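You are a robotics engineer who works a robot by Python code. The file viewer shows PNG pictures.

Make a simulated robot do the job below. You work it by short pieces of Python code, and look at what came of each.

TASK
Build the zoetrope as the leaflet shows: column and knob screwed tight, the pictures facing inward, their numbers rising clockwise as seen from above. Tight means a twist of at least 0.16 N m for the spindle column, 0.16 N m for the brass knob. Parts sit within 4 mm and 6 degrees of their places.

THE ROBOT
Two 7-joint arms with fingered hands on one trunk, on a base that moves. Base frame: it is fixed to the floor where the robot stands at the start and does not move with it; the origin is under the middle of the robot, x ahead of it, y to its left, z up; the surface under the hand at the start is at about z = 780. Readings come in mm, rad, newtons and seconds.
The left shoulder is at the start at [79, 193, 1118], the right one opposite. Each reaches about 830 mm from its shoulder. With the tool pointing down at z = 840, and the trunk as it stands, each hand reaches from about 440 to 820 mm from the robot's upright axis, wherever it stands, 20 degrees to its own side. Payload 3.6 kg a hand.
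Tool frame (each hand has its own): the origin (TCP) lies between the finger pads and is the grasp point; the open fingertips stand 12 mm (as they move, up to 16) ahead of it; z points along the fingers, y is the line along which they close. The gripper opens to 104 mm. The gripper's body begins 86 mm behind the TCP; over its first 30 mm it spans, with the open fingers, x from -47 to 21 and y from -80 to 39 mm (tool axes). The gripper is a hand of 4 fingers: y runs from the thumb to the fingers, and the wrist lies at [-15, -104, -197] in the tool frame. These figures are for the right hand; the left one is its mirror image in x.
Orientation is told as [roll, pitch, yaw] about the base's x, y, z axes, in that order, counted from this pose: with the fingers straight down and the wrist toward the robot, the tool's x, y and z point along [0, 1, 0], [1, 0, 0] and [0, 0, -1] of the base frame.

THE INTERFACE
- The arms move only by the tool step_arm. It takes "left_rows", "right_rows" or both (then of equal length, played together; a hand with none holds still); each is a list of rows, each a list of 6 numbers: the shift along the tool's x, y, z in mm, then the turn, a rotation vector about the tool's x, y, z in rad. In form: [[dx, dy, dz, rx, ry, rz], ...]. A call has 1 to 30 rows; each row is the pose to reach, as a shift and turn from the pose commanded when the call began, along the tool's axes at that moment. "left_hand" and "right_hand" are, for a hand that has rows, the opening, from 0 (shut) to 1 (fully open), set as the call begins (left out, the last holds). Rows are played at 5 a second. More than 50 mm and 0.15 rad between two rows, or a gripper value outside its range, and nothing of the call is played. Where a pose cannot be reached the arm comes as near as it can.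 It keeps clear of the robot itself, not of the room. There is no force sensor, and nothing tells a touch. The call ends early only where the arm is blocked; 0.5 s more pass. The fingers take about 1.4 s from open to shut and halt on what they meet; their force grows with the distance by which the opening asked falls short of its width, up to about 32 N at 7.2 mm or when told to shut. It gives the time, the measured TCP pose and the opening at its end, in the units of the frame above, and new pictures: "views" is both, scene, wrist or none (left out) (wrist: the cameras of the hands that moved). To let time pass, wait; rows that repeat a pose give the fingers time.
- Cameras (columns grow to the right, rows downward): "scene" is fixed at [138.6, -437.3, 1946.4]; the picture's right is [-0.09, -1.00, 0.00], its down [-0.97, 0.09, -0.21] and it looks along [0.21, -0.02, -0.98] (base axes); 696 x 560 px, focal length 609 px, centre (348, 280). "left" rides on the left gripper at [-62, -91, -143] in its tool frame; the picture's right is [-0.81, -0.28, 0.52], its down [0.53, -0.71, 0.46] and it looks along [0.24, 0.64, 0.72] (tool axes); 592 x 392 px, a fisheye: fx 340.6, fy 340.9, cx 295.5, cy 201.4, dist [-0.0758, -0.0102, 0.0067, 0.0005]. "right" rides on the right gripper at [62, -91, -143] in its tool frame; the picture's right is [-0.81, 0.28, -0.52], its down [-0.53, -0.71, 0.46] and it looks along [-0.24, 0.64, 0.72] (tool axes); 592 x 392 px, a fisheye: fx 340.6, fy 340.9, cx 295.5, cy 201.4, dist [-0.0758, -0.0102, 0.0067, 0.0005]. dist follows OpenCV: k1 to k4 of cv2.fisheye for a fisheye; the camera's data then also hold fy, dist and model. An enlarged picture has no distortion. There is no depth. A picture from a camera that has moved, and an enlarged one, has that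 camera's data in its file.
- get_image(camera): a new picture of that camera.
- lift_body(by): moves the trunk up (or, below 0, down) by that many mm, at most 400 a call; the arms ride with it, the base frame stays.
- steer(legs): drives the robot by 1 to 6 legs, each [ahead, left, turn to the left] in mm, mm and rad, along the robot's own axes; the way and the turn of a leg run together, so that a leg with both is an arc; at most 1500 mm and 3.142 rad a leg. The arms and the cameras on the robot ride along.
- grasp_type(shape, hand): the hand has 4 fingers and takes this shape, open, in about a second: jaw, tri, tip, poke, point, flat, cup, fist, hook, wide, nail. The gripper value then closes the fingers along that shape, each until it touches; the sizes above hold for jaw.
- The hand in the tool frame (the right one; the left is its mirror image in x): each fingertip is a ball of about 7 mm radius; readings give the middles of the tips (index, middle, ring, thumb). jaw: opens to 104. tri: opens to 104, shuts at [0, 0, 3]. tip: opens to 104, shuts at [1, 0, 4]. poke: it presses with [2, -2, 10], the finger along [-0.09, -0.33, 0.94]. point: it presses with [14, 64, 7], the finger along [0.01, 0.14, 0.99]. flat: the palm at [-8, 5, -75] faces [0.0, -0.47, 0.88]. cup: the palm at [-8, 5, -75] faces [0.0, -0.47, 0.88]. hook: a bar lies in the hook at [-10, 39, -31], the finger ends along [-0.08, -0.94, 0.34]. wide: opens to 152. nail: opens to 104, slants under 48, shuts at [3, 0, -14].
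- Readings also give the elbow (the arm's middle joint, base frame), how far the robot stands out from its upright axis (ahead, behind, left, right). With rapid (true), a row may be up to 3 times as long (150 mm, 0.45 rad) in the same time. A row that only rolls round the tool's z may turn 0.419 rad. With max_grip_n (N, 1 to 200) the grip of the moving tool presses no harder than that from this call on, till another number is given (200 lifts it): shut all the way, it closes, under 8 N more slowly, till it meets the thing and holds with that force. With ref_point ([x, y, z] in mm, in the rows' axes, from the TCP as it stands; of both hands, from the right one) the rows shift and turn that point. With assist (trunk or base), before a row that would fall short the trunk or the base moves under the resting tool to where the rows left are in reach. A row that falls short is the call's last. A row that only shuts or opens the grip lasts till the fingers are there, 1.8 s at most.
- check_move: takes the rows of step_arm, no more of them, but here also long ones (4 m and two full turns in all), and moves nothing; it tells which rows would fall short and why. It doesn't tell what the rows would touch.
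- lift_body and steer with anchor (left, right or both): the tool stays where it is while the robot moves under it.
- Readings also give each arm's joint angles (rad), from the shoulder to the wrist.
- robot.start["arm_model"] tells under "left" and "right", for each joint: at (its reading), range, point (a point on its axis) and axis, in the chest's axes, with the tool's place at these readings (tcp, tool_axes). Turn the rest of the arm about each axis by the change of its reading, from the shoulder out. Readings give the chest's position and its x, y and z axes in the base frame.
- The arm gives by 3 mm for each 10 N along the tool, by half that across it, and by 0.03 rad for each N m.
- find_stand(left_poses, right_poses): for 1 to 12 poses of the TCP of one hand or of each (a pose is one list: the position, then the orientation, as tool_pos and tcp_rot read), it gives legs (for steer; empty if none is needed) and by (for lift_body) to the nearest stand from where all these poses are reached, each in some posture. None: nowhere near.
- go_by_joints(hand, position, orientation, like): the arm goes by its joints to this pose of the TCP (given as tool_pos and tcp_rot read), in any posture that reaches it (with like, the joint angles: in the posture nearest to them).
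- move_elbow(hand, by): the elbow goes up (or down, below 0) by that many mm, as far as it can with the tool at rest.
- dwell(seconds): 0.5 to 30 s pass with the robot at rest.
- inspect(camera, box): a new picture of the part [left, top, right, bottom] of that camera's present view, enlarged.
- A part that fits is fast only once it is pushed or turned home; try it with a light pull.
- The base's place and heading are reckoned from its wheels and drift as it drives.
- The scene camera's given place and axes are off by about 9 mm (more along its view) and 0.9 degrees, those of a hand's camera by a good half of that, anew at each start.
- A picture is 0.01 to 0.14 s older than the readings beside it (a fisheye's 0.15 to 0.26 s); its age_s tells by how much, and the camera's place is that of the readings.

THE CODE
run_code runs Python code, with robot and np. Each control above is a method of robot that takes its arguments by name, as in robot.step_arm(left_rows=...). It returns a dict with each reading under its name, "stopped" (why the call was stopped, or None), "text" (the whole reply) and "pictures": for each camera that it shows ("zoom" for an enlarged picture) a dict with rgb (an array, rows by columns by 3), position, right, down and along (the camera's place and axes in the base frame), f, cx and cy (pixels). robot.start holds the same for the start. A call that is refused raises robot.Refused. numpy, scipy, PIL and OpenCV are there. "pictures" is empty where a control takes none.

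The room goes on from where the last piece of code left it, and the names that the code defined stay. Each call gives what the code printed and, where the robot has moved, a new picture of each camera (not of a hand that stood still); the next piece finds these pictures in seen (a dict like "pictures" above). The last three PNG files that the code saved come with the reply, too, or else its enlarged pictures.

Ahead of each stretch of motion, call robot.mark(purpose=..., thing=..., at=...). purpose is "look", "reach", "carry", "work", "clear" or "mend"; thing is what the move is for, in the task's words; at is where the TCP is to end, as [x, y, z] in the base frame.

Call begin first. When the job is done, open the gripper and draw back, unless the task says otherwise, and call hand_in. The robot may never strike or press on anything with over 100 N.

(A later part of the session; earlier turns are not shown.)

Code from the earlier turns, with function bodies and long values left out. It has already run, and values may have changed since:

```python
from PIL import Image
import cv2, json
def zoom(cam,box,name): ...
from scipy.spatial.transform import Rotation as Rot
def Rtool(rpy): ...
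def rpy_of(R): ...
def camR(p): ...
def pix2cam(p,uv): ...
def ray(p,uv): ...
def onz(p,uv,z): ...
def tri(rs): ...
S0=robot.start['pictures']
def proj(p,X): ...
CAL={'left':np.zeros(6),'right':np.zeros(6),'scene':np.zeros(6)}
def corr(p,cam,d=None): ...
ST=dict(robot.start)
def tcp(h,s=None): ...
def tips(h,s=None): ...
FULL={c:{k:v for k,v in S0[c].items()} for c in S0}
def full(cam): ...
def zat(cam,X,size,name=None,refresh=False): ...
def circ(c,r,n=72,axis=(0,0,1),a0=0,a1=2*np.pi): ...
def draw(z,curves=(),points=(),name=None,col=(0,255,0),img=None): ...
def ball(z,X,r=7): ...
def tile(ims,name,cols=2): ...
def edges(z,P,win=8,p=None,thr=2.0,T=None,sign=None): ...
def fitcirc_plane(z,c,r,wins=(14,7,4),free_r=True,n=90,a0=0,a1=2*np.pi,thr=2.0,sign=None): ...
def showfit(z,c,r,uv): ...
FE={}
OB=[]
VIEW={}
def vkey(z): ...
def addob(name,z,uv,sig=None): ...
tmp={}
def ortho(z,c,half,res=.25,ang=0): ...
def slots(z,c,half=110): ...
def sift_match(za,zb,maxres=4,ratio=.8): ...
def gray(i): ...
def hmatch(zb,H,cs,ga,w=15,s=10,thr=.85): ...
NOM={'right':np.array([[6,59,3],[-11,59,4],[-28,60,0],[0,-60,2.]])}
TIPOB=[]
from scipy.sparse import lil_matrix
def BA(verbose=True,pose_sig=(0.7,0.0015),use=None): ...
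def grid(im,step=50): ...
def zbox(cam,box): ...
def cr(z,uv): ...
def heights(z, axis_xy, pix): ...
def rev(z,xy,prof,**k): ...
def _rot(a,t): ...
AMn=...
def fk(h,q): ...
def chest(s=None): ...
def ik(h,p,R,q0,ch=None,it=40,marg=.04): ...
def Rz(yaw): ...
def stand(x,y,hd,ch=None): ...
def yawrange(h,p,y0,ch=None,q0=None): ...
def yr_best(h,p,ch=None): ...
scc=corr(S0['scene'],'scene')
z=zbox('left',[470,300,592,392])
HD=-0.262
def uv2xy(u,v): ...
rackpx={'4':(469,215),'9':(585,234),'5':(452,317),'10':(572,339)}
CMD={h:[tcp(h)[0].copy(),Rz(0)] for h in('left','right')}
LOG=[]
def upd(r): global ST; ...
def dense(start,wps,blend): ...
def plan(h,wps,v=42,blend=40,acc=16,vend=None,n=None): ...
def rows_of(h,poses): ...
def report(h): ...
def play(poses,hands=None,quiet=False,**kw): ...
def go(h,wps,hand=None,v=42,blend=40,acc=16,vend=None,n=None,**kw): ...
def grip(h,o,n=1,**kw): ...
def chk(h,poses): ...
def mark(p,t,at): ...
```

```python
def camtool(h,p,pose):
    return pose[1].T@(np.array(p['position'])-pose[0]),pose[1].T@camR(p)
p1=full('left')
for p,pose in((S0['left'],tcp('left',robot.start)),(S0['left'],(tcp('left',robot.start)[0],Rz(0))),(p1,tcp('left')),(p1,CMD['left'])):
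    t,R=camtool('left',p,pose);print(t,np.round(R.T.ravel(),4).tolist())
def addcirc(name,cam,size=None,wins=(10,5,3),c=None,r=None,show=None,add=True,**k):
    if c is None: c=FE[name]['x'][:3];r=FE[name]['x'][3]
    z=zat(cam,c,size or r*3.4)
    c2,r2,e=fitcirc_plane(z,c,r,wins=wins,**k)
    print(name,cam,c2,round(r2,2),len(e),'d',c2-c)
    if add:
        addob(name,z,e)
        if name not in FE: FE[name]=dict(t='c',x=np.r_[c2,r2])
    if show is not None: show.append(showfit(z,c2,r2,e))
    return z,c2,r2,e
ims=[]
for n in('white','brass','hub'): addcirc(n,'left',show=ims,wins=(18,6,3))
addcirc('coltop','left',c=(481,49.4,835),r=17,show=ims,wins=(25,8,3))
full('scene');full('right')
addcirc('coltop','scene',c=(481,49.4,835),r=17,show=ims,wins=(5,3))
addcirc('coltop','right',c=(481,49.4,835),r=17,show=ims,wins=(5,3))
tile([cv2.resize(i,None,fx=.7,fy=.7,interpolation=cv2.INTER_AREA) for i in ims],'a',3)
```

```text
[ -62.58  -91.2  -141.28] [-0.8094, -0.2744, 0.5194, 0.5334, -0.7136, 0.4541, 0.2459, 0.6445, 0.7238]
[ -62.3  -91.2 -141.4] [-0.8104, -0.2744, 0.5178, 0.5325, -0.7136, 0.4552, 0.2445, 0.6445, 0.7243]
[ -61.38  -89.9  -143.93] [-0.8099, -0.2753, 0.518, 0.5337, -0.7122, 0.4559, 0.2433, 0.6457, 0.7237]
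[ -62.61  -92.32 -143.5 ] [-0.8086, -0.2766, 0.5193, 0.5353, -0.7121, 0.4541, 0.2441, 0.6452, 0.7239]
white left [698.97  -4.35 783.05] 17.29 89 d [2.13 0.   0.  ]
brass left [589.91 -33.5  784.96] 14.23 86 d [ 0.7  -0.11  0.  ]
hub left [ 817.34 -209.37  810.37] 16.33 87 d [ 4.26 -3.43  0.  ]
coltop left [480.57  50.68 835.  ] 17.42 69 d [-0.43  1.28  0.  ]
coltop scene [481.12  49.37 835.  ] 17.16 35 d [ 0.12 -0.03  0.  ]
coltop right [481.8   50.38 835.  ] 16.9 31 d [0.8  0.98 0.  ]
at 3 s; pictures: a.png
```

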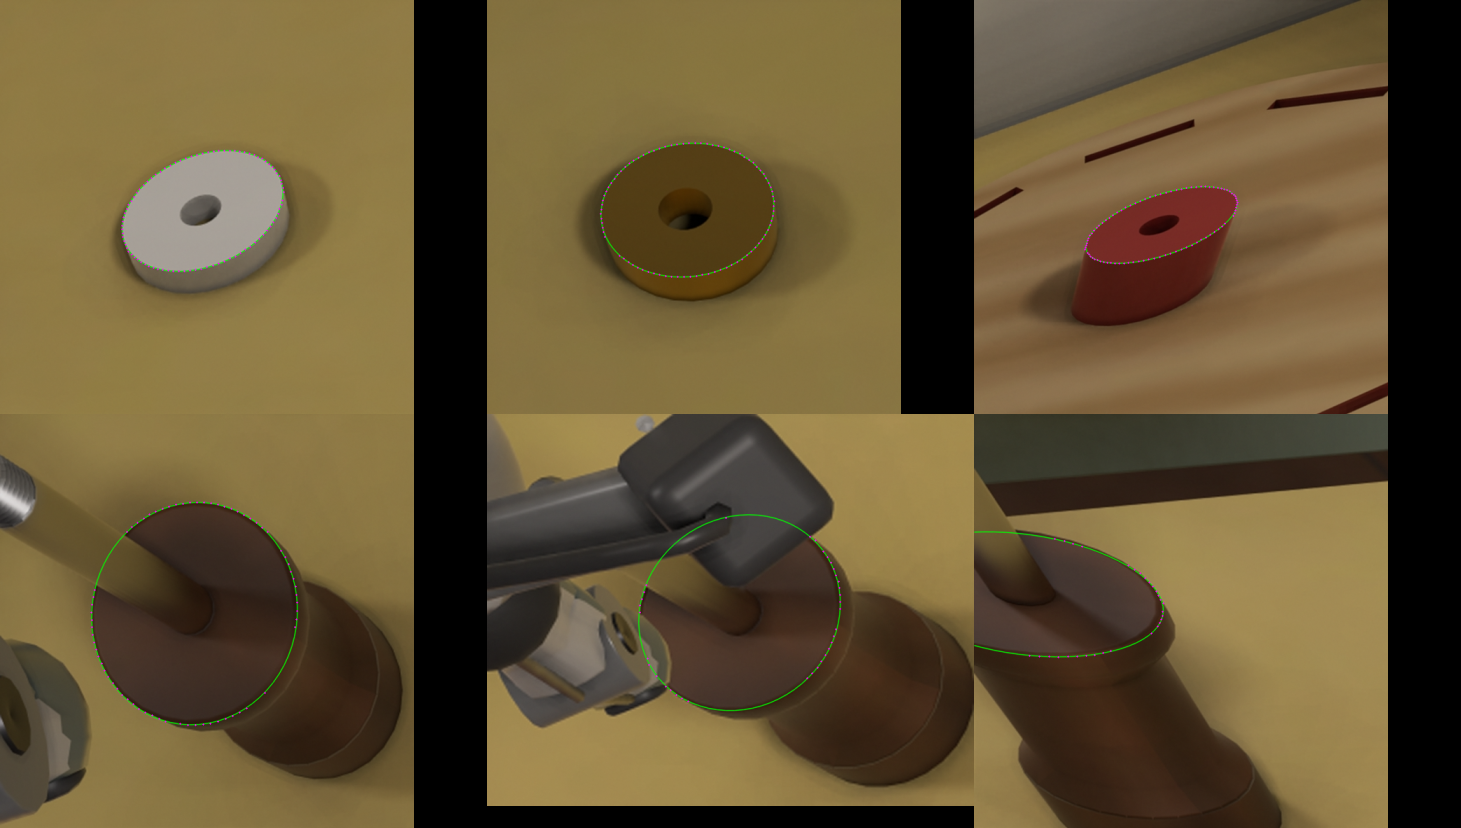

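```python
OB[:]=[o for o in OB if not(o['name']=='coltop' and o['v'][0]=='right')]
def addslots(cam,c,half=110):
    z=zat(cam,c,250);out,im=slots(z,c,half);n=0
    for q,l,w in out:
        if 24<l<28.5 and w<5.5:
            k=min((np.linalg.norm(FE['slot%d'%k]['x']-q),k) for k in range(12))
            if k[0]<12: addob('slot%d'%k[1],z,[proj(corr(z,cam),q)]);n+=1
    print('slots',n)
dc=np.mean([FE['slot%d'%k]['x'] for k in range(12)],0)
addslots('left',dc)
zt=zat('left',(481,49.4,905),24);zk=zat('left',(600,54,788),56);zk2=zat('scene',(600,54,788),56);zk3=zat('right',(600,54,788),56)
BA()
tile([zt['rgb'],zk['rgb'],zk2['rgb'],zk3['rgb']],'a')
```

```text
slots 11
left [-2.05 -0.32 -7.43] [ 4.16 -0.46 -0.13] sd [1.01 0.93 2.43] [2.5  2.73 2.81]
right [-0.38 -1.99 -0.19] [-0.64 -4.77 -7.01] sd [1.17 1.1  2.28] [3.03 2.71 2.74]
scene [-6.07 -5.34  7.49] [ -5.43 -18.46  -2.59] sd [2.74 2.96 3.39] [2.67 2.24 3.07]
cost 56.1 bad []
blue [ 380.7  -208.38  790.69   10.96] [1.78 0.84 3.5  0.09]
brass [583.58 -36.12 793.49  13.87] [2.52 1.47 3.49 0.1 ]
coltop [476.59  45.22 843.58  16.92] [2.03 2.04 4.12 0.21]
hub [ 804.23 -206.39  818.86   15.85] [3.78 1.31 3.36 0.13]
ringo [ 437.39 -459.05  798.85   95.02] [2.45 1.45 3.74 0.58]
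white [689.72  -7.45 791.76  16.86] [3.09 1.8  3.53 0.13]
at 3 s; pictures: a.png
```

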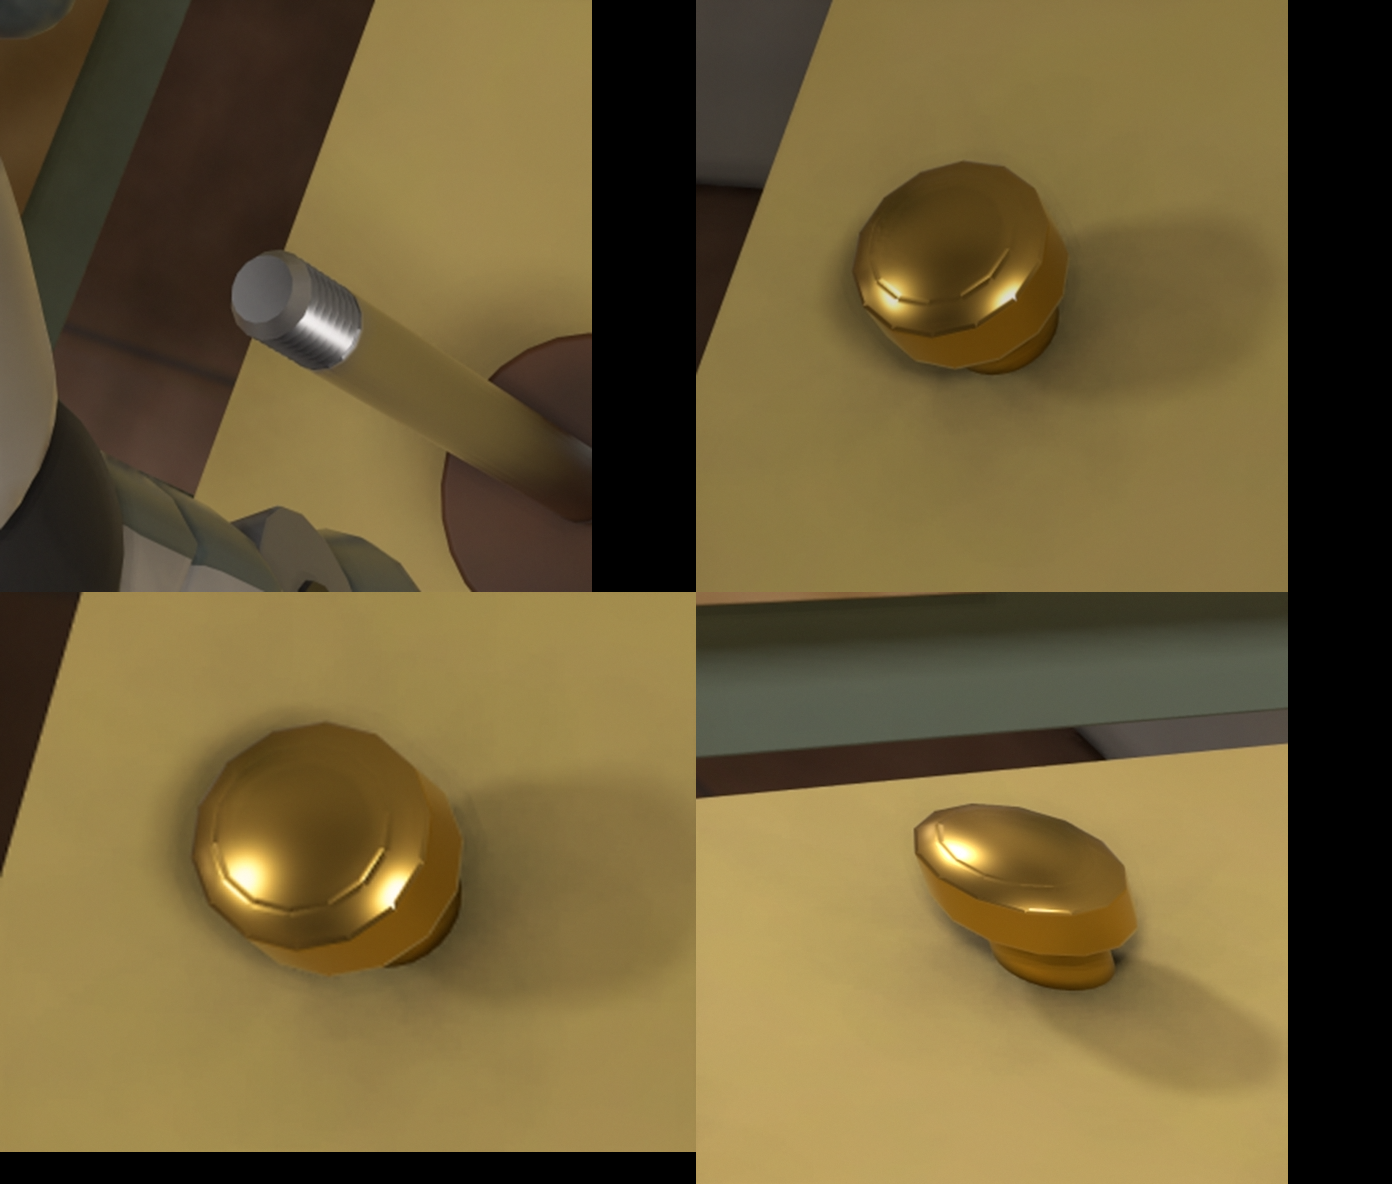

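```python
for n,r_ in(('white',17),('brass',14),('hub',16),('blue',11)):
    FE[n]['prior']=(np.r_[FE[n]['x'][:3],r_],np.array([1e3,1e3,1e3,.12]))
BA()
T=tips('left');ims=[]
for c,X,s in(('left',(T[0]+T[1])/2,50),('left',T[3],50),('right',T[0],60),('right',T[3],60)):
    z=zat(c,X,s);ims.append(draw(z,[ball(z,t) for t in T],T));tmp['tip',c,len(ims)]=z
tile(ims,'a')
```

```text
left [-1.94 -0.45 -5.78] [ 3.91 -1.17 -0.68] sd [1.01 0.92 2.02] [2.49 2.64 2.77]
right [-0.17 -1.73  0.9 ] [-0.02 -4.8  -7.37] sd [1.15 1.07 2.07] [2.97 2.71 2.73]
scene [-4.95 -5.51  5.  ] [ -4.91 -18.63  -3.23] sd [2.54 2.95 2.63] [2.61 2.22 3.01]
cost 57.2 bad []
blue [ 381.79 -208.29  787.91   11.01] [1.5  0.84 2.55 0.07]
brass [585.55 -35.03 790.65  13.96] [1.88 1.15 2.52 0.07]
coltop [477.82  46.47 841.34  16.98] [1.75 1.77 3.7  0.2 ]
hub [ 807.41 -205.98  816.22   15.95] [2.63 1.27 2.51 0.08]
ringo [ 438.95 -460.09  795.98   95.48] [2.04 1.14 2.82 0.41]
white [692.25  -6.12 788.9   16.97] [2.2  1.39 2.56 0.08]
at 3 s; pictures: a.png
```

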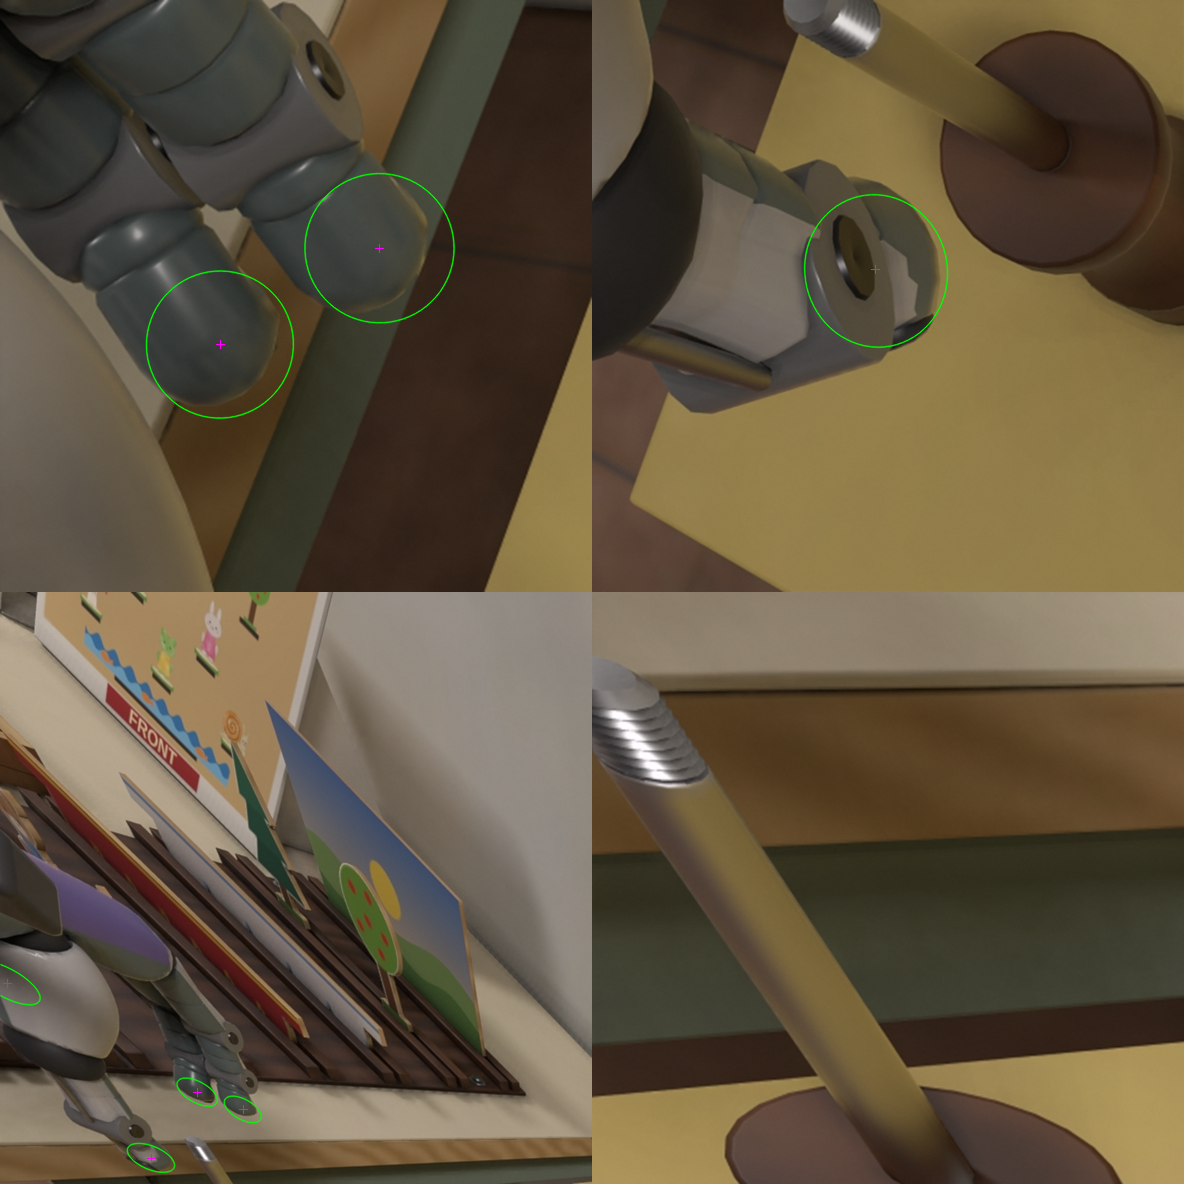

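```python
MT={'left':np.array([-62.,-91,-143]),'right':np.array([62.,-91,-143])}
_m=Rot.from_matrix(np.array([[-.8096,-.2755,.5184],[.5338,-.7130,.4545],[.2443,.6446,.7243]]).T).as_matrix()
MR={'left':_m,'right':np.diag([-1.,1,1])@_m@np.diag([-1.,1,1])}
def hand_from(p,h,d=None):
    q=corr(p,h,np.zeros(6) if d is None else d);R=camR(q)@MR[h].T;return q['position']-R@MT[h],R
# fingertip observations, now tied to the camera mount itself
TIPOB.clear();TIP2=[]
for h,pix,k0 in(('left',{0:(440,235),1:(333,307)},0),('right',{0:(198,240),1:(303,318)},0)):
    pass
def zcam(h,X,size):
    # rebuild the zoom intrinsics of an old picture from a new one with the same box
    return None
def tipob(h,z,uv,Xtool): TIP2.append((h,pix2cam(z,uv)[0],MR[h].T@(np.array(Xtool,float)-MT[h])))
_c=dict(CAL)
for h,pix in(('left',{0:(440,235),1:(333,307)}),('right',{0:(198,240),1:(303,318)})):
    p=S0[h];X=tips(h,robot.start)[1];uv=proj(p,X);hh=max(35/np.linalg.norm(X-p['position'])*p['f'],8)
    z=zbox(h,[int(uv[0]-hh),int(uv[1]-hh),int(uv[0]+hh),int(uv[1]+hh)])
    for k,u in pix.items(): tipob(h,z,u,(np.array({0:[9.,59,3],1:[0,0,0]}[0])*0+NOM[h][k]+np.array(robot.start[h+'_fingertips'][k]))/2)
z=tmp['tip','left',1];tipob('left',z,(365,248),[-9,35.8,4]);tipob('left',z,(214,341),[9,35.8,4])
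EPOCH={'now':0};DRIFT={}
def BA(verbose=True,pose_sig=(0.7,0.0015),show=None):
    obs=[o for o in OB if o['name'] in FE]
    names=sorted({o['name'] for o in obs});vs=sorted({o['v'] for o in obs if o['v'][0]!='scene'})
    idx={};x0=[]
    for c in CAL: idx[c]=len(x0);x0+=list(CAL[c])
    for v in vs: idx[v]=len(x0);x0+=list(VIEW[v].get('d',np.zeros(6)))
    for n in names: idx[n]=len(x0);x0+=list(FE[n]['x'])
    for e in DRIFT: idx['e',e]=len(x0);x0+=list(DRIFT[e])
    grps=sorted({FE[n]['grp'] for n in names if 'grp' in FE[n]})
    for g in grps: idx['g'+g]=len(x0);x0.append(np.mean([FE[n]['x'][2] for n in names if FE[n].get('grp')==g]))
    x0=np.array(x0,float);allv=set(o['v'] for o in obs)
    def res(x,pat=None):
        out=[];P={}
        def put(r,cols):
            out.append(r)
            if pat is not None: pat.append((len(r),cols))
        rg=lambda k,n:list(range(idx[k],idx[k]+n))
        for v in allv:
            d=x[idx[v[0]]:idx[v[0]]+6].copy();cols=rg(v[0],6)
            if v in idx: d+=x[idx[v]:idx[v]+6];cols+=rg(v,6)
            q=corr(VIEW[v],v[0],d);o,R=q['position'],camR(q);e=VIEW[v].get('ep',0)
            if v[0]!='scene' and e in DRIFT:
                t=x[idx['e',e]:idx['e',e]+4];Z=_rot((0,0,1),t[3]);o=Z@(o-[546,-214,0])+[546,-214,0]+t[:3];R=Z@R;cols+=rg(('e',e),4)
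            P[v]=(o,R,cols)
        for c in CAL:
            s=np.array([10,10,10,.015,.015,.02]) if c=='scene' else np.array([3.5,3.5,4.5,.007,.007,.007])
            put(x[idx[c]:idx[c]+6]/s,rg(c,6))
        for e in DRIFT: put(x[idx['e',e]:idx['e',e]+4]/[20,20,.5,.03],rg(('e',e),4))
        for v in vs: put(x[idx[v]:idx[v]+6]/np.repeat(pose_sig,3),rg(v,6))
        for h,d,X in TIP2:
            t=x[idx[h]:idx[h]+6];c=(X-t[:3])@Rot.from_rotvec(t[3:]).as_matrix();put((c[:2]-d[:2]/d[2]*c[2])/1.0,rg(h,6))
        for n in names:
            if 'grp' in FE[n]: put(np.array([(x[idx[n]+2]-x[idx['g'+FE[n]['grp']]])/.05]),rg(n,3)+rg('g'+FE[n]['grp'],1))
            if 'prior' in FE[n]:
                m,s=FE[n]['prior'];put((x[idx[n]:idx[n]+len(m)]-m)/s,rg(n,len(m)))
        for ob in obs:
            o,R,cols=P[ob['v']];f=FE[ob['name']];k=len(f['x']);y=x[idx[ob['name']]:idx[ob['name']]+k]
            if f['t']=='p':
                c=(y-o)@R;c/=np.linalg.norm(c);r=(c-ob['d'][0])/ob['sig']
            else:
                d=ob['d']@R.T;Q=o+d*((y[2]-o[2])/d[:,2])[:,None];u=Q-y[:3];u/=np.linalg.norm(u,axis=1)[:,None]
                Q=y[:3]+u*y[3];n=np.cross(np.c_[-u[:,1],u[:,0],u[:,2]*0],d);n/=np.linalg.norm(n,axis=1)[:,None]
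                r=np.sum(n*(Q-o),1)/np.linalg.norm(Q-o,axis=1)/ob['sig']*np.sqrt(min(1,8/len(d)))
            put(r,cols+rg(ob['name'],k));ob['rms']=np.sqrt(np.sum(r**2)/(2 if f['t']=='p' else 8))
        return np.concatenate(out)
    pat=[];r0=res(x0,pat);J=lil_matrix((len(r0),len(x0)),dtype=int);i=0
    for n,cols in pat: J[i:i+n,cols]=1;i+=n
    from scipy.optimize._numdiff import approx_derivative,group_columns
    J=J.tocsr();gp=group_columns(J);x=x0
    for it in range(5):
        r=res(x);Jm=approx_derivative(res,x,method='2-point',abs_step=1e-6,sparsity=(J,gp)).toarray()
        w=1/np.sqrt(1+(r/2.5)**2) if it>1 else np.ones(len(r))
        Jw=Jm*w[:,None];Hs=Jw.T@Jw+1e-8*np.eye(len(x));x=x-np.linalg.solve(Hs,Jw.T@(r*w))
    r=res(x);sd=np.sqrt(np.diag(np.linalg.inv(Hs)))
    for c in CAL:
        CAL[c]=x[idx[c]:idx[c]+6].copy()
        if verbose: print(c,CAL[c][:3],CAL[c][3:]*1000,'sd',sd[idx[c]:idx[c]+3],sd[idx[c]+3:idx[c]+6]*1000)
    for e in DRIFT: DRIFT[e]=x[idx['e',e]:idx['e',e]+4].copy();verbose and print('drift',e,DRIFT[e]*[1,1,1,1000])
    for v in vs: VIEW[v]['d']=x[idx[v]:idx[v]+6].copy()
    for n in names: k=len(FE[n]['x']);FE[n]['x']=x[idx[n]:idx[n]+k].copy();FE[n]['sd']=sd[idx[n]:idx[n]+k]
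    if verbose:
        print('cost',round(r@r,1),'bad',[(o['name'],o['v'][0],round(float(o['rms']),1)) for o in obs if o['rms']>1.5])
        for n in names:
            if (n in show) if show is not None else not n.startswith(('lf','slot','f_')): print(n,FE[n]['x'],FE[n]['sd'])
def vkey(z):
    k=(z['cam'],)+tuple(np.round(z['position'],1))+tuple(np.round(z['along'],3))
    if k not in VIEW: VIEW[k]={kk:z[kk] for kk in('position','right','down','along','cam')};VIEW[k]['ep']=EPOCH['now']
    return k
def hand_now(h):
    p=dict(FULL[h]);p['cam']=h;return hand_from(p,h,VIEW[vkey(p)].get('d'))
BA();hp,hR=hand_now('left');print('hand',hp,'cmd',CMD['left'][0])
ct=FE['coltop']['x'][:3];off=hp-CMD['left'][0];print(off)
tgt=np.r_[ct[:2],ct[2]+10]-off*.7
mark('reach','spindle column',np.r_[ct[:2],ct[2]+1])
r=go('left',[(tgt,Rz(.5))],v=30)
```

```text
left [-1.91 -0.97 -5.73] [ 3.08 -0.87 -1.18] sd [0.72 0.66 1.94] [2.47 2.69 2.79]
right [ 0.98 -2.32  1.06] [ 0.04 -5.06 -8.25] sd [0.95 0.84 2.04] [2.97 2.83 2.69]
scene [-4.44 -7.11  4.07] [ -5.74 -18.46  -4.02] sd [2.75 3.24 2.78] [2.78 2.32 3.08]
cost 59.0 bad []
blue [ 382.16 -208.87  787.95   11.01] [1.41 0.88 2.53 0.07]
brass [585.94 -35.34 790.56  13.96] [1.68 1.23 2.46 0.07]
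coltop [478.16  46.24 841.19  17.  ] [1.51 1.82 3.63 0.2 ]
hub [ 808.04 -206.25  816.12   15.96] [2.54 1.36 2.5  0.08]
ringo [ 439.52 -460.83  796.14   95.54] [2.08 1.17 2.85 0.42]
white [692.65  -6.36 788.78  16.97] [2.02 1.48 2.5  0.08]
hand [480.24  48.29 924.68] cmd [481.   49.4 925. ]
[-0.76 -1.11 -0.32]
  | left joints allow a turn about the tool's z of: [1.571, -1.047]
left t 4.5 pos [478.6  47.1 850.4] rpy [ 0.2  0.1 28.6] meas-cmd [-0.09  0.09 -1.01] mrad [ 3.   2.8 -1. ] w 55.8
at 4 s; pictures: scene, left, 090_zoom.png, 091_zoom.png
```

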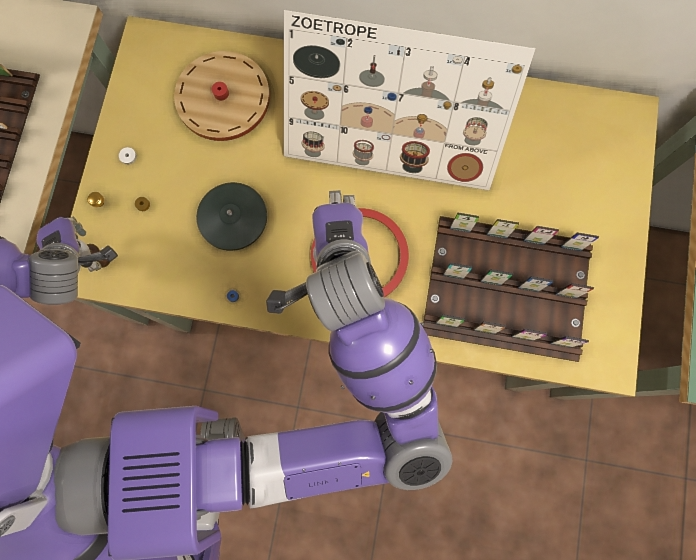

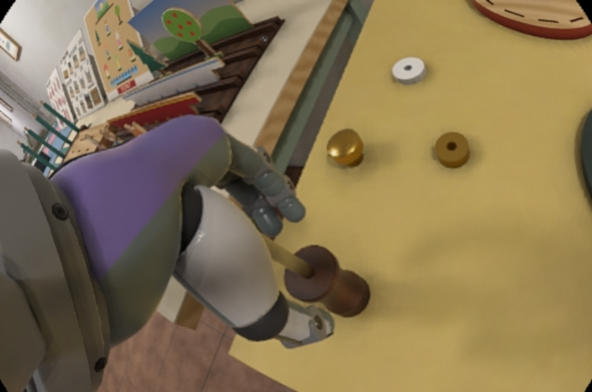

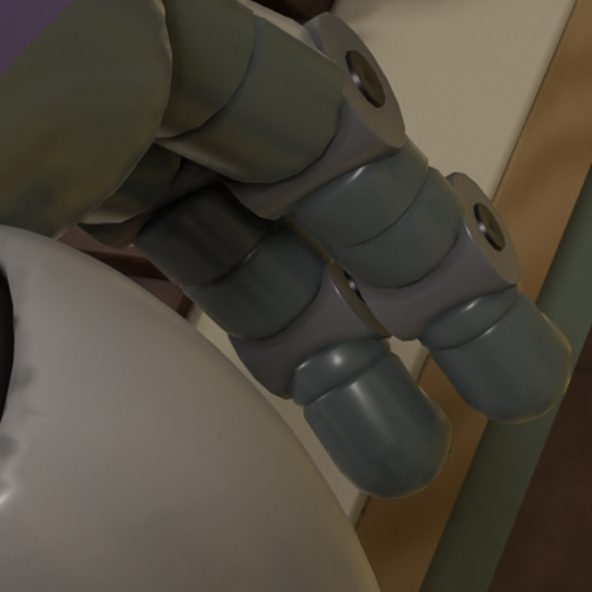

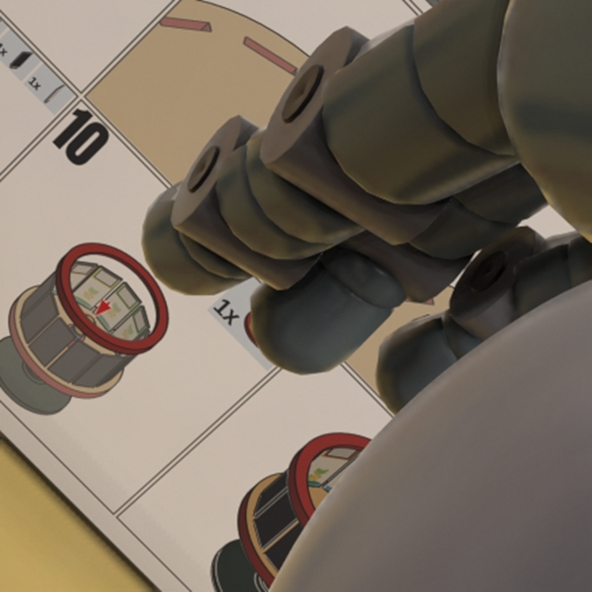

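```python
for c in FULL: full(c)
ims=[]
for n in('white','brass','coltop'): addcirc(n,'left',show=ims,wins=(18,6,3))
BA();hp,hR=hand_now('left');print('hand',hp,'cmd',CMD['left'][0])
T=hp+np.array(ST['left_fingertips'])@hR.T;ct=FE['coltop']['x'][:3]
print('col in tool',hR.T@(ct-hp))
z=zbox('right',[0,30,60,110]);ims.append(draw(z,[ball(z,t,6.3) for t in T]+[circ(ct,17)],T))
z=zat('scene',ct,90);ims.append(draw(z,[ball(z,t,6.3) for t in T]+[circ(ct,17)],T))
z=zat('left',ct,90);ims.append(draw(z,[ball(z,t,6.3) for t in T]+[circ(ct,17),circ(ct-[0,0,6],17),circ(ct-[0,0,60],17)],T))
tile(ims,'a',3)
```

```text
white left [689.04  -7.8  788.78] 16.75 88 d [-3.6  -1.44  0.  ]
brass left [583.68 -36.64 790.56] 13.81 81 d [-2.25 -1.3   0.  ]
coltop left [476.75  43.6  841.19] 16.73 71 d [-1.41 -2.64  0.  ]
left [-2.07 -1.04 -4.38] [ 2.91 -0.31 -2.4 ] sd [0.71 0.63 1.82] [2.32 2.61 2.7 ]
right [ 1.1  -2.34  2.17] [ -0.15  -5.05 -10.04] sd [0.93 0.83 1.99] [2.94 2.73 2.6 ]
scene [-4.66 -8.13  3.12] [ -6.11 -17.4   -5.5 ] sd [2.69 3.13 2.59] [2.66 2.23 2.99]
cost 67.3 bad []
blue [ 382.72 -209.37  785.83   11.03] [1.33 0.84 2.31 0.07]
brass [586.8  -35.18 788.16  13.98] [1.49 1.15 2.16 0.06]
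coltop [479.04  47.1  837.47  17.12] [1.21 1.37 2.27 0.13]
hub [ 809.67 -206.21  813.84   15.98] [2.31 1.33 2.27 0.08]
ringo [ 440.52 -461.91  794.38   95.77] [2.03 1.07 2.68 0.39]
white [693.77  -5.97 786.23  16.99] [1.78 1.4  2.21 0.07]
hand [478.76  46.73 851.4 ] cmd [478.69  47.01 851.41]
col in tool [ 0.15  0.4  13.93]
at 4 s; pictures: none, as the robot has not moved
```

```python
def tile(ims,name,cols=2,maxw=1500):
    H=max(i.shape[0] for i in ims);W=max(i.shape[1] for i in ims);cols=min(cols,len(ims))
    rows=(len(ims)+cols-1)//cols
    o=np.zeros((H*rows,W*cols,3),np.uint8)
    for k,i in enumerate(ims): o[(k//cols)*H:(k//cols)*H+i.shape[0],(k%cols)*W:(k%cols)*W+i.shape[1]]=i
    s=maxw/max(o.shape[:2])
    if s<1: o=cv2.resize(o,None,fx=s,fy=s,interpolation=cv2.INTER_AREA);print('tile scale',round(s,4))
    Image.fromarray(o).save(name+'.png')
tile(ims[2:],'a',2)
```

```text
at 4 s; pictures: a.png
```

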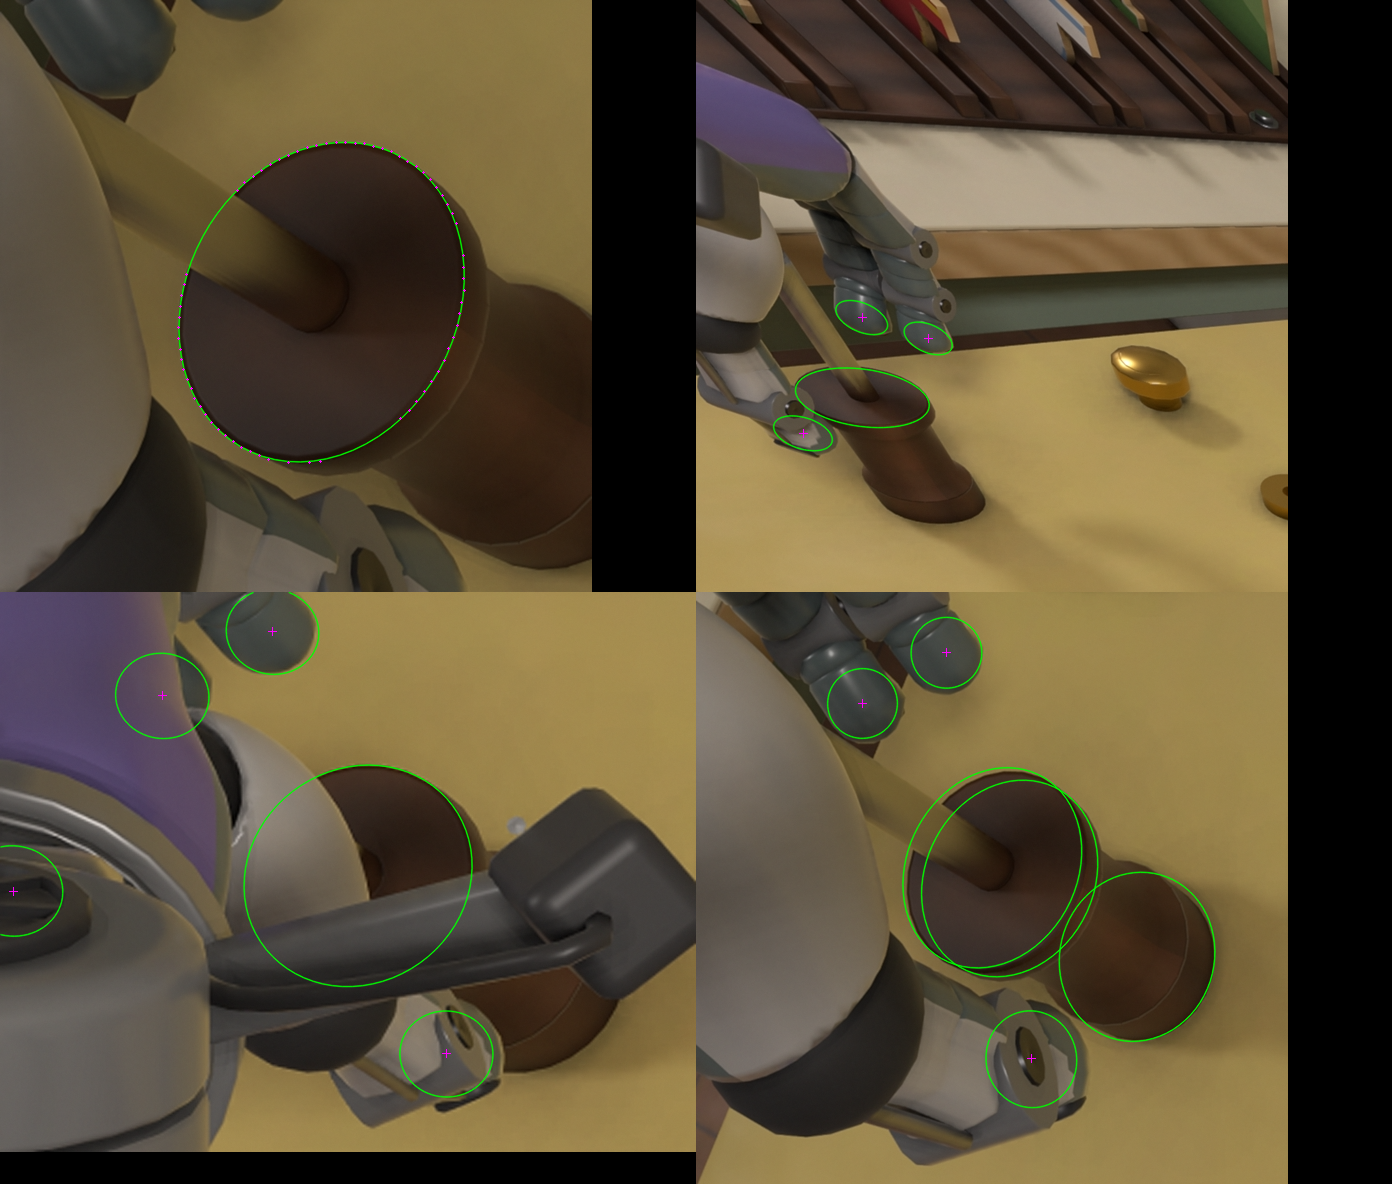

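```python
p,R=CMD['left'];tgt=p+R@[0,1.0,13.6]
go('left',[(tgt,R)],v=10)
r=grip('left',0,max_grip_n=16);print(ST['left_fingertips'])
for c in FULL: full(c)
hp,hR=hand_now('left')
z,c,r_,e=addcirc('coltop','left',add=False,wins=(18,6,3))
z=zat('left',ct-[0,0,20],100);i1=draw(z,[circ(ct,17),circ(ct-[0,0,60],17)])
z=zbox('right',[0,30,60,110]);i2=draw(z,[circ(ct,17),circ(ct-[0,0,60],17)])
tile([i1,i2],'a')
```

```text
| left joints allow a turn about the tool's z of: [1.571, -1.047]
left t 5.3 pos [480.9  49.  836.3] rpy [ 0.2  0.1 28.6] meas-cmd [ 1.33  1.51 -1.51] mrad [ 3.   2.8 -1. ] w 55.8
  | left joints allow a turn about the tool's z of: [1.571, -1.047]
left t 7.0 pos [481.2  48.9 836.1] rpy [ 0.2  0.1 28.6] meas-cmd [ 1.63  1.41 -1.71] mrad [ 3.   2.8 -1. ] w 26.1
[[-9.0, 18.5, 3.7], [8.5, 17.5, 4.5], [24.5, -7.2, -57.7], [0.1, -22.1, 2.5]]
coltop left [480.43  46.67 837.47] 18.26 25 d [ 1.38 -0.43  0.  ]
at 7 s; pictures: scene, left, a.png
```

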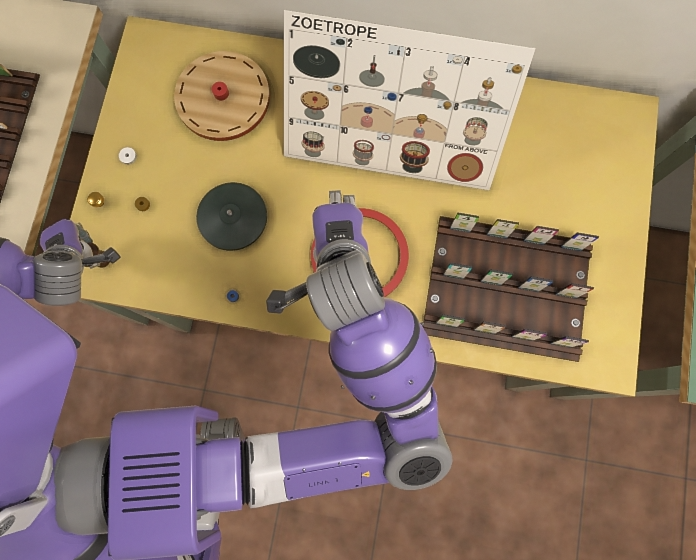

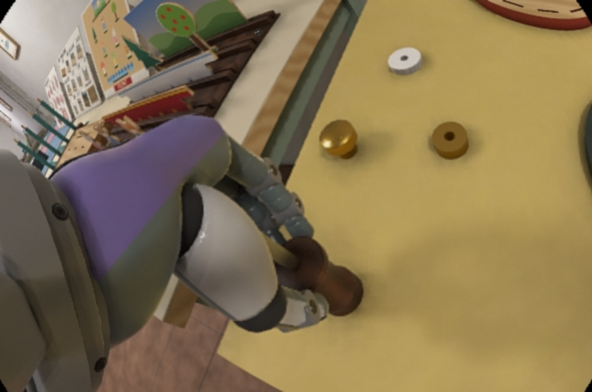

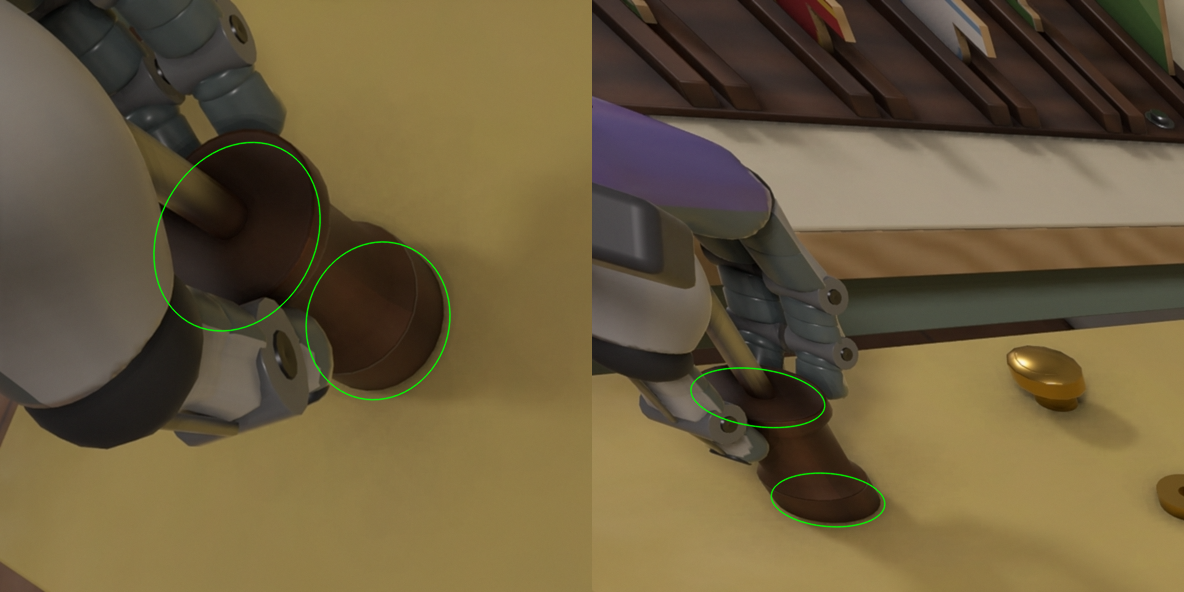

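```python
LP=[[544,-214,862,0,0,a] for a in(.4,-1.2,-2.8)]+[[544,-214,950,0,0,a] for a in(.4,-2.8)]+[[810,-206,803,0,0,-.1],[694,-6,790,0,0,0],[597,51,795,0,0,0]]
RP=[[383,-209,790,0,0,1.2],[486,-674,840,0,0,HD],[430,-884,840,0,0,HD],[296,-618,840,0,0,HD],[237,-828,840,0,0,HD]]+[[544+84*np.cos(a),-214+84*np.sin(a),970,0,0,a] for a in(0,-.8,.8)]
print(robot.find_stand(left_poses=LP)['text'])
print(robot.find_stand(left_poses=LP,right_poses=RP[:1])['text'])
print(robot.find_stand(right_poses=RP[1:])['text'])
print(robot.find_stand(left_poses=LP,right_poses=RP)['text'])
rng=np.random.default_rng(0)
def reach(h,p,R,ch,n=8):
    m=AMn[h];best=None
    for i in range(n):
        q0=m['at'] if i==0 else np.array([rng.uniform(.5,2.2),rng.uniform(0,1.3),rng.uniform(-1.5,1.5),1.5,rng.uniform(-2,2),rng.uniform(-1.5,1.5),rng.uniform(-2,2)])
        q,ok,P=ik(h,p,R,q0,ch,it=80,marg=.08)
        if ok: return q
    return None
for u,v in((90,-150),(100,-110)):
    xy=uv2xy(u,v);ch=stand(xy[0],xy[1],HD)
    print(u,v,[(a,reach('right',[544+84*np.cos(np.radians(a)+HD),-214+84*np.sin(np.radians(a)+HD),965],Rz(np.radians(a)+HD),ch) is not None) for a in range(-150,181,30)])
```

```text
legs: [[150.0, -225.0, 0.0]]
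by: -100.0
legs: [[150.0, -225.0, 0.0], [0.0, 0.0, -0.262]]
by: 0.0
legs: [[150.0, -225.0, 0.0], [0.0, 0.0, 0.262]]
by: 0.0
legs: [[75.0, -150.0, 0.0], [0.0, 0.0, -0.262]]
by: -100.0
90 -150 [(-150, True), (-120, True), (-90, True), (-60, True), (-30, True), (0, True), (30, True), (60, True), (90, True), (120, True), (150, True), (180, True)]
100 -110 [(-150, True), (-120, True), (-90, True), (-60, True), (-30, True), (0, True), (30, True), (60, True), (90, True), (120, True), (150, True), (180, True)]
at 7 s; pictures: scene
```

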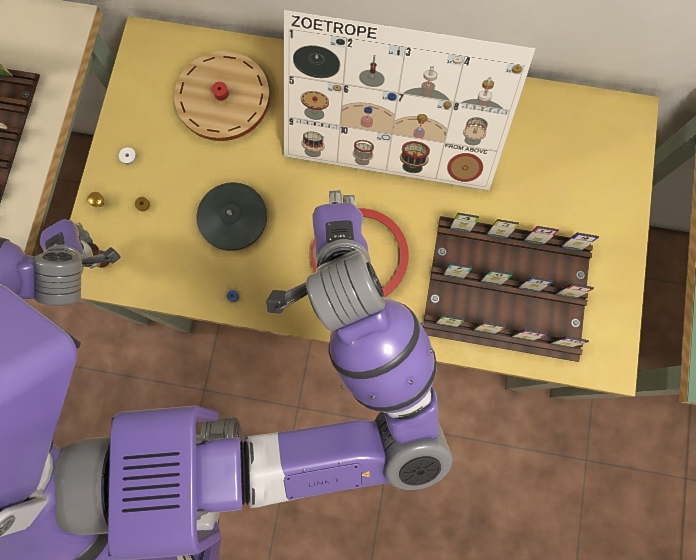

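```python
ZCOL0=zat('left',ct-[0,0,20],90)
mark('carry','spindle column',[544,-214,900])
p,R=CMD['left'];go('left',[(p+[0,0,62],R)],v=25,acc=10)
b0=ST['robot x, y, heading'];old={h:tcp(h) for h in CMD}
r=upd(robot.steer(legs=[[93,-136,-.268]]));print(r['text'])
b1=ST['robot x, y, heading']
Z=_rot((0,0,1),b1[2]-b0[2])
for h in CMD:
    CMD[h]=[Z@(CMD[h][0]-[b0[0],b0[1],0])+[b1[0],b1[1],0],Z@CMD[h][1]];report(h)
EPOCH['now']=1;DRIFT[0]=np.zeros(4)
```

```text
| left joints allow a turn about the tool's z of: [4.712, -1.047]
left t 8.4 pos [480.3  46.1 901.6] rpy [ 0.2  0.1 28.6] meas-cmd [ 0.73 -1.39  1.79] mrad [ 3.   2.8 -1. ] w 21.7
clock: 10.6
left_tool_pos: [552.2, -220.8, 899.4]
left_tcp_rot: [-0.001, 0.002, 0.24]
left_width: 22.0
left_shape: tri
left_fingertips: [[-7.6, 16.3, 2.8], [10.2, 15.1, 2.5], [25.1, -3.9, -65.9], [-0.7, -18.2, 1.6]]
left_joint angles: [2.272, 0.422, -1.784, 2.086, 1.079, -1.733, 2.155]
left_elbow: [514.6, 47.3, 1154.7]
right_tool_pos: [336.1, -642.3, 1092.9]
right_tcp_rot: [0.0, 0.0, -0.261]
right_width: 103.7
right_shape: jaw
right_fingertips: [[5.9, 57.4, 3.1], [-11.0, 59.1, 4.5], [-28.4, 59.1, 0.4], [0.0, -58.7, 1.9]]
right_joint angles: [0.492, 1.37, 0.899, 2.086, 1.525, -1.805, 0.365]
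right_elbow: [41.3, -654.8, 1075.8]
trunk travel left (down, up): [-348.0, 188.0]
robot x, y, heading: [75.7, -147.4, -0.259]
stands out: [528.0, 274.0, 356.0, 568.0]
chest position: [137.0, -159.9, 1126.2]
chest axes: [[0.822, -0.2184, -0.526], [0.2569, 0.9664, 0.0002], [0.5083, -0.1353, 0.8505]]
left t 10.6 pos [ 552.2 -220.8  899.4] rpy [-0.1  0.1 13.8] meas-cmd [ 0.33  3.81 -0.41] mrad [-1.4  1.7  5. ] w 22.0
right t 10.6 pos [ 336.1 -642.3 1092.9] rpy [  0.   0. -15.] meas-cmd [ 4.33  1.7  -0.9 ] mrad [0. 0. 4.] w 103.7
at 11 s; pictures: scene, right, left, 117_zoom.png
```

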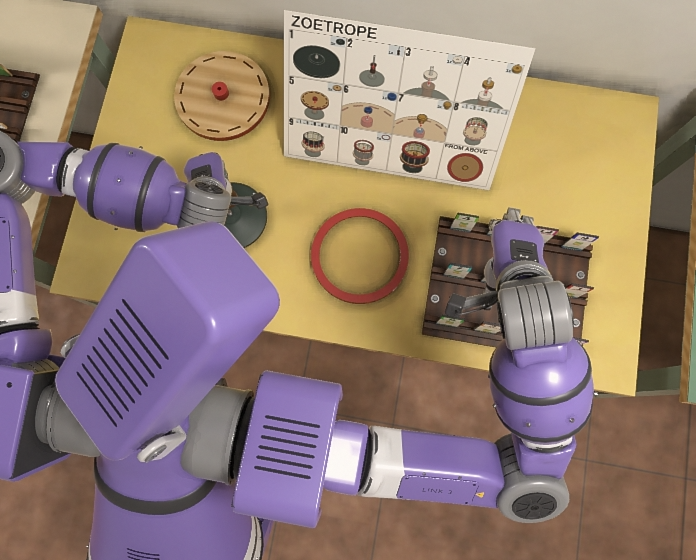

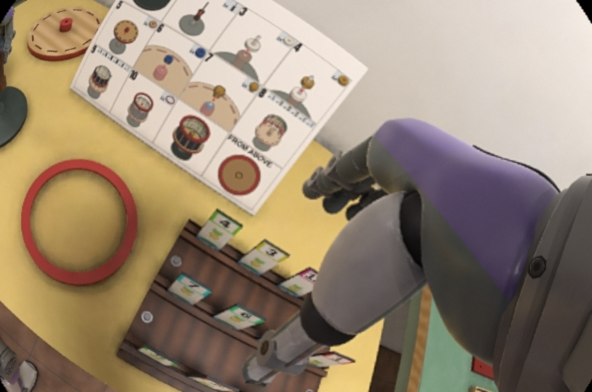

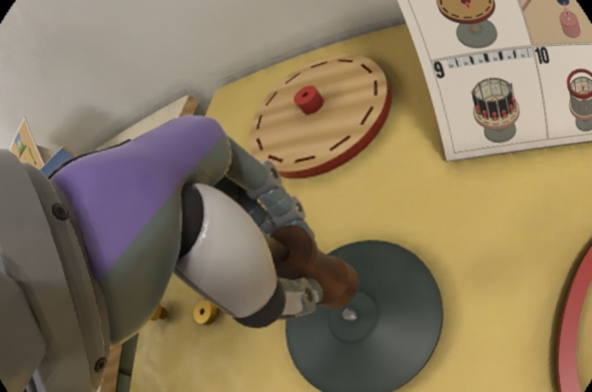

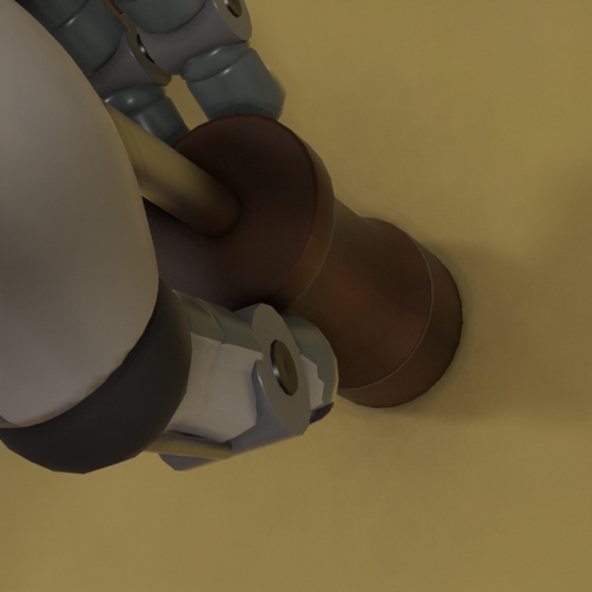

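```python
for c in FULL: full(c)
for h in CMD:
    hp,hR=hand_now(h);print(h,hp,np.degrees(rpy_of(hR)))
    CMD[h]=[(hp+tcp(h)[0])/2,Rz({'left':.5,'right':0}[h]-.2605)]
hp,hR=hand_now('left')
z=zat('left',hp+[0,0,-20],100,'a');zr_=zbox('right',[0,0,70,150]);Image.fromarray(zr_['rgb']).save('b.png')
```

```text
left [ 553.07 -221.25  900.13] [-0.11  0.16 13.79]
right [ 334.48 -642.27 1094.46] [  0.06   0.05 -14.93]
at 11 s; pictures: a.png, b.png
```

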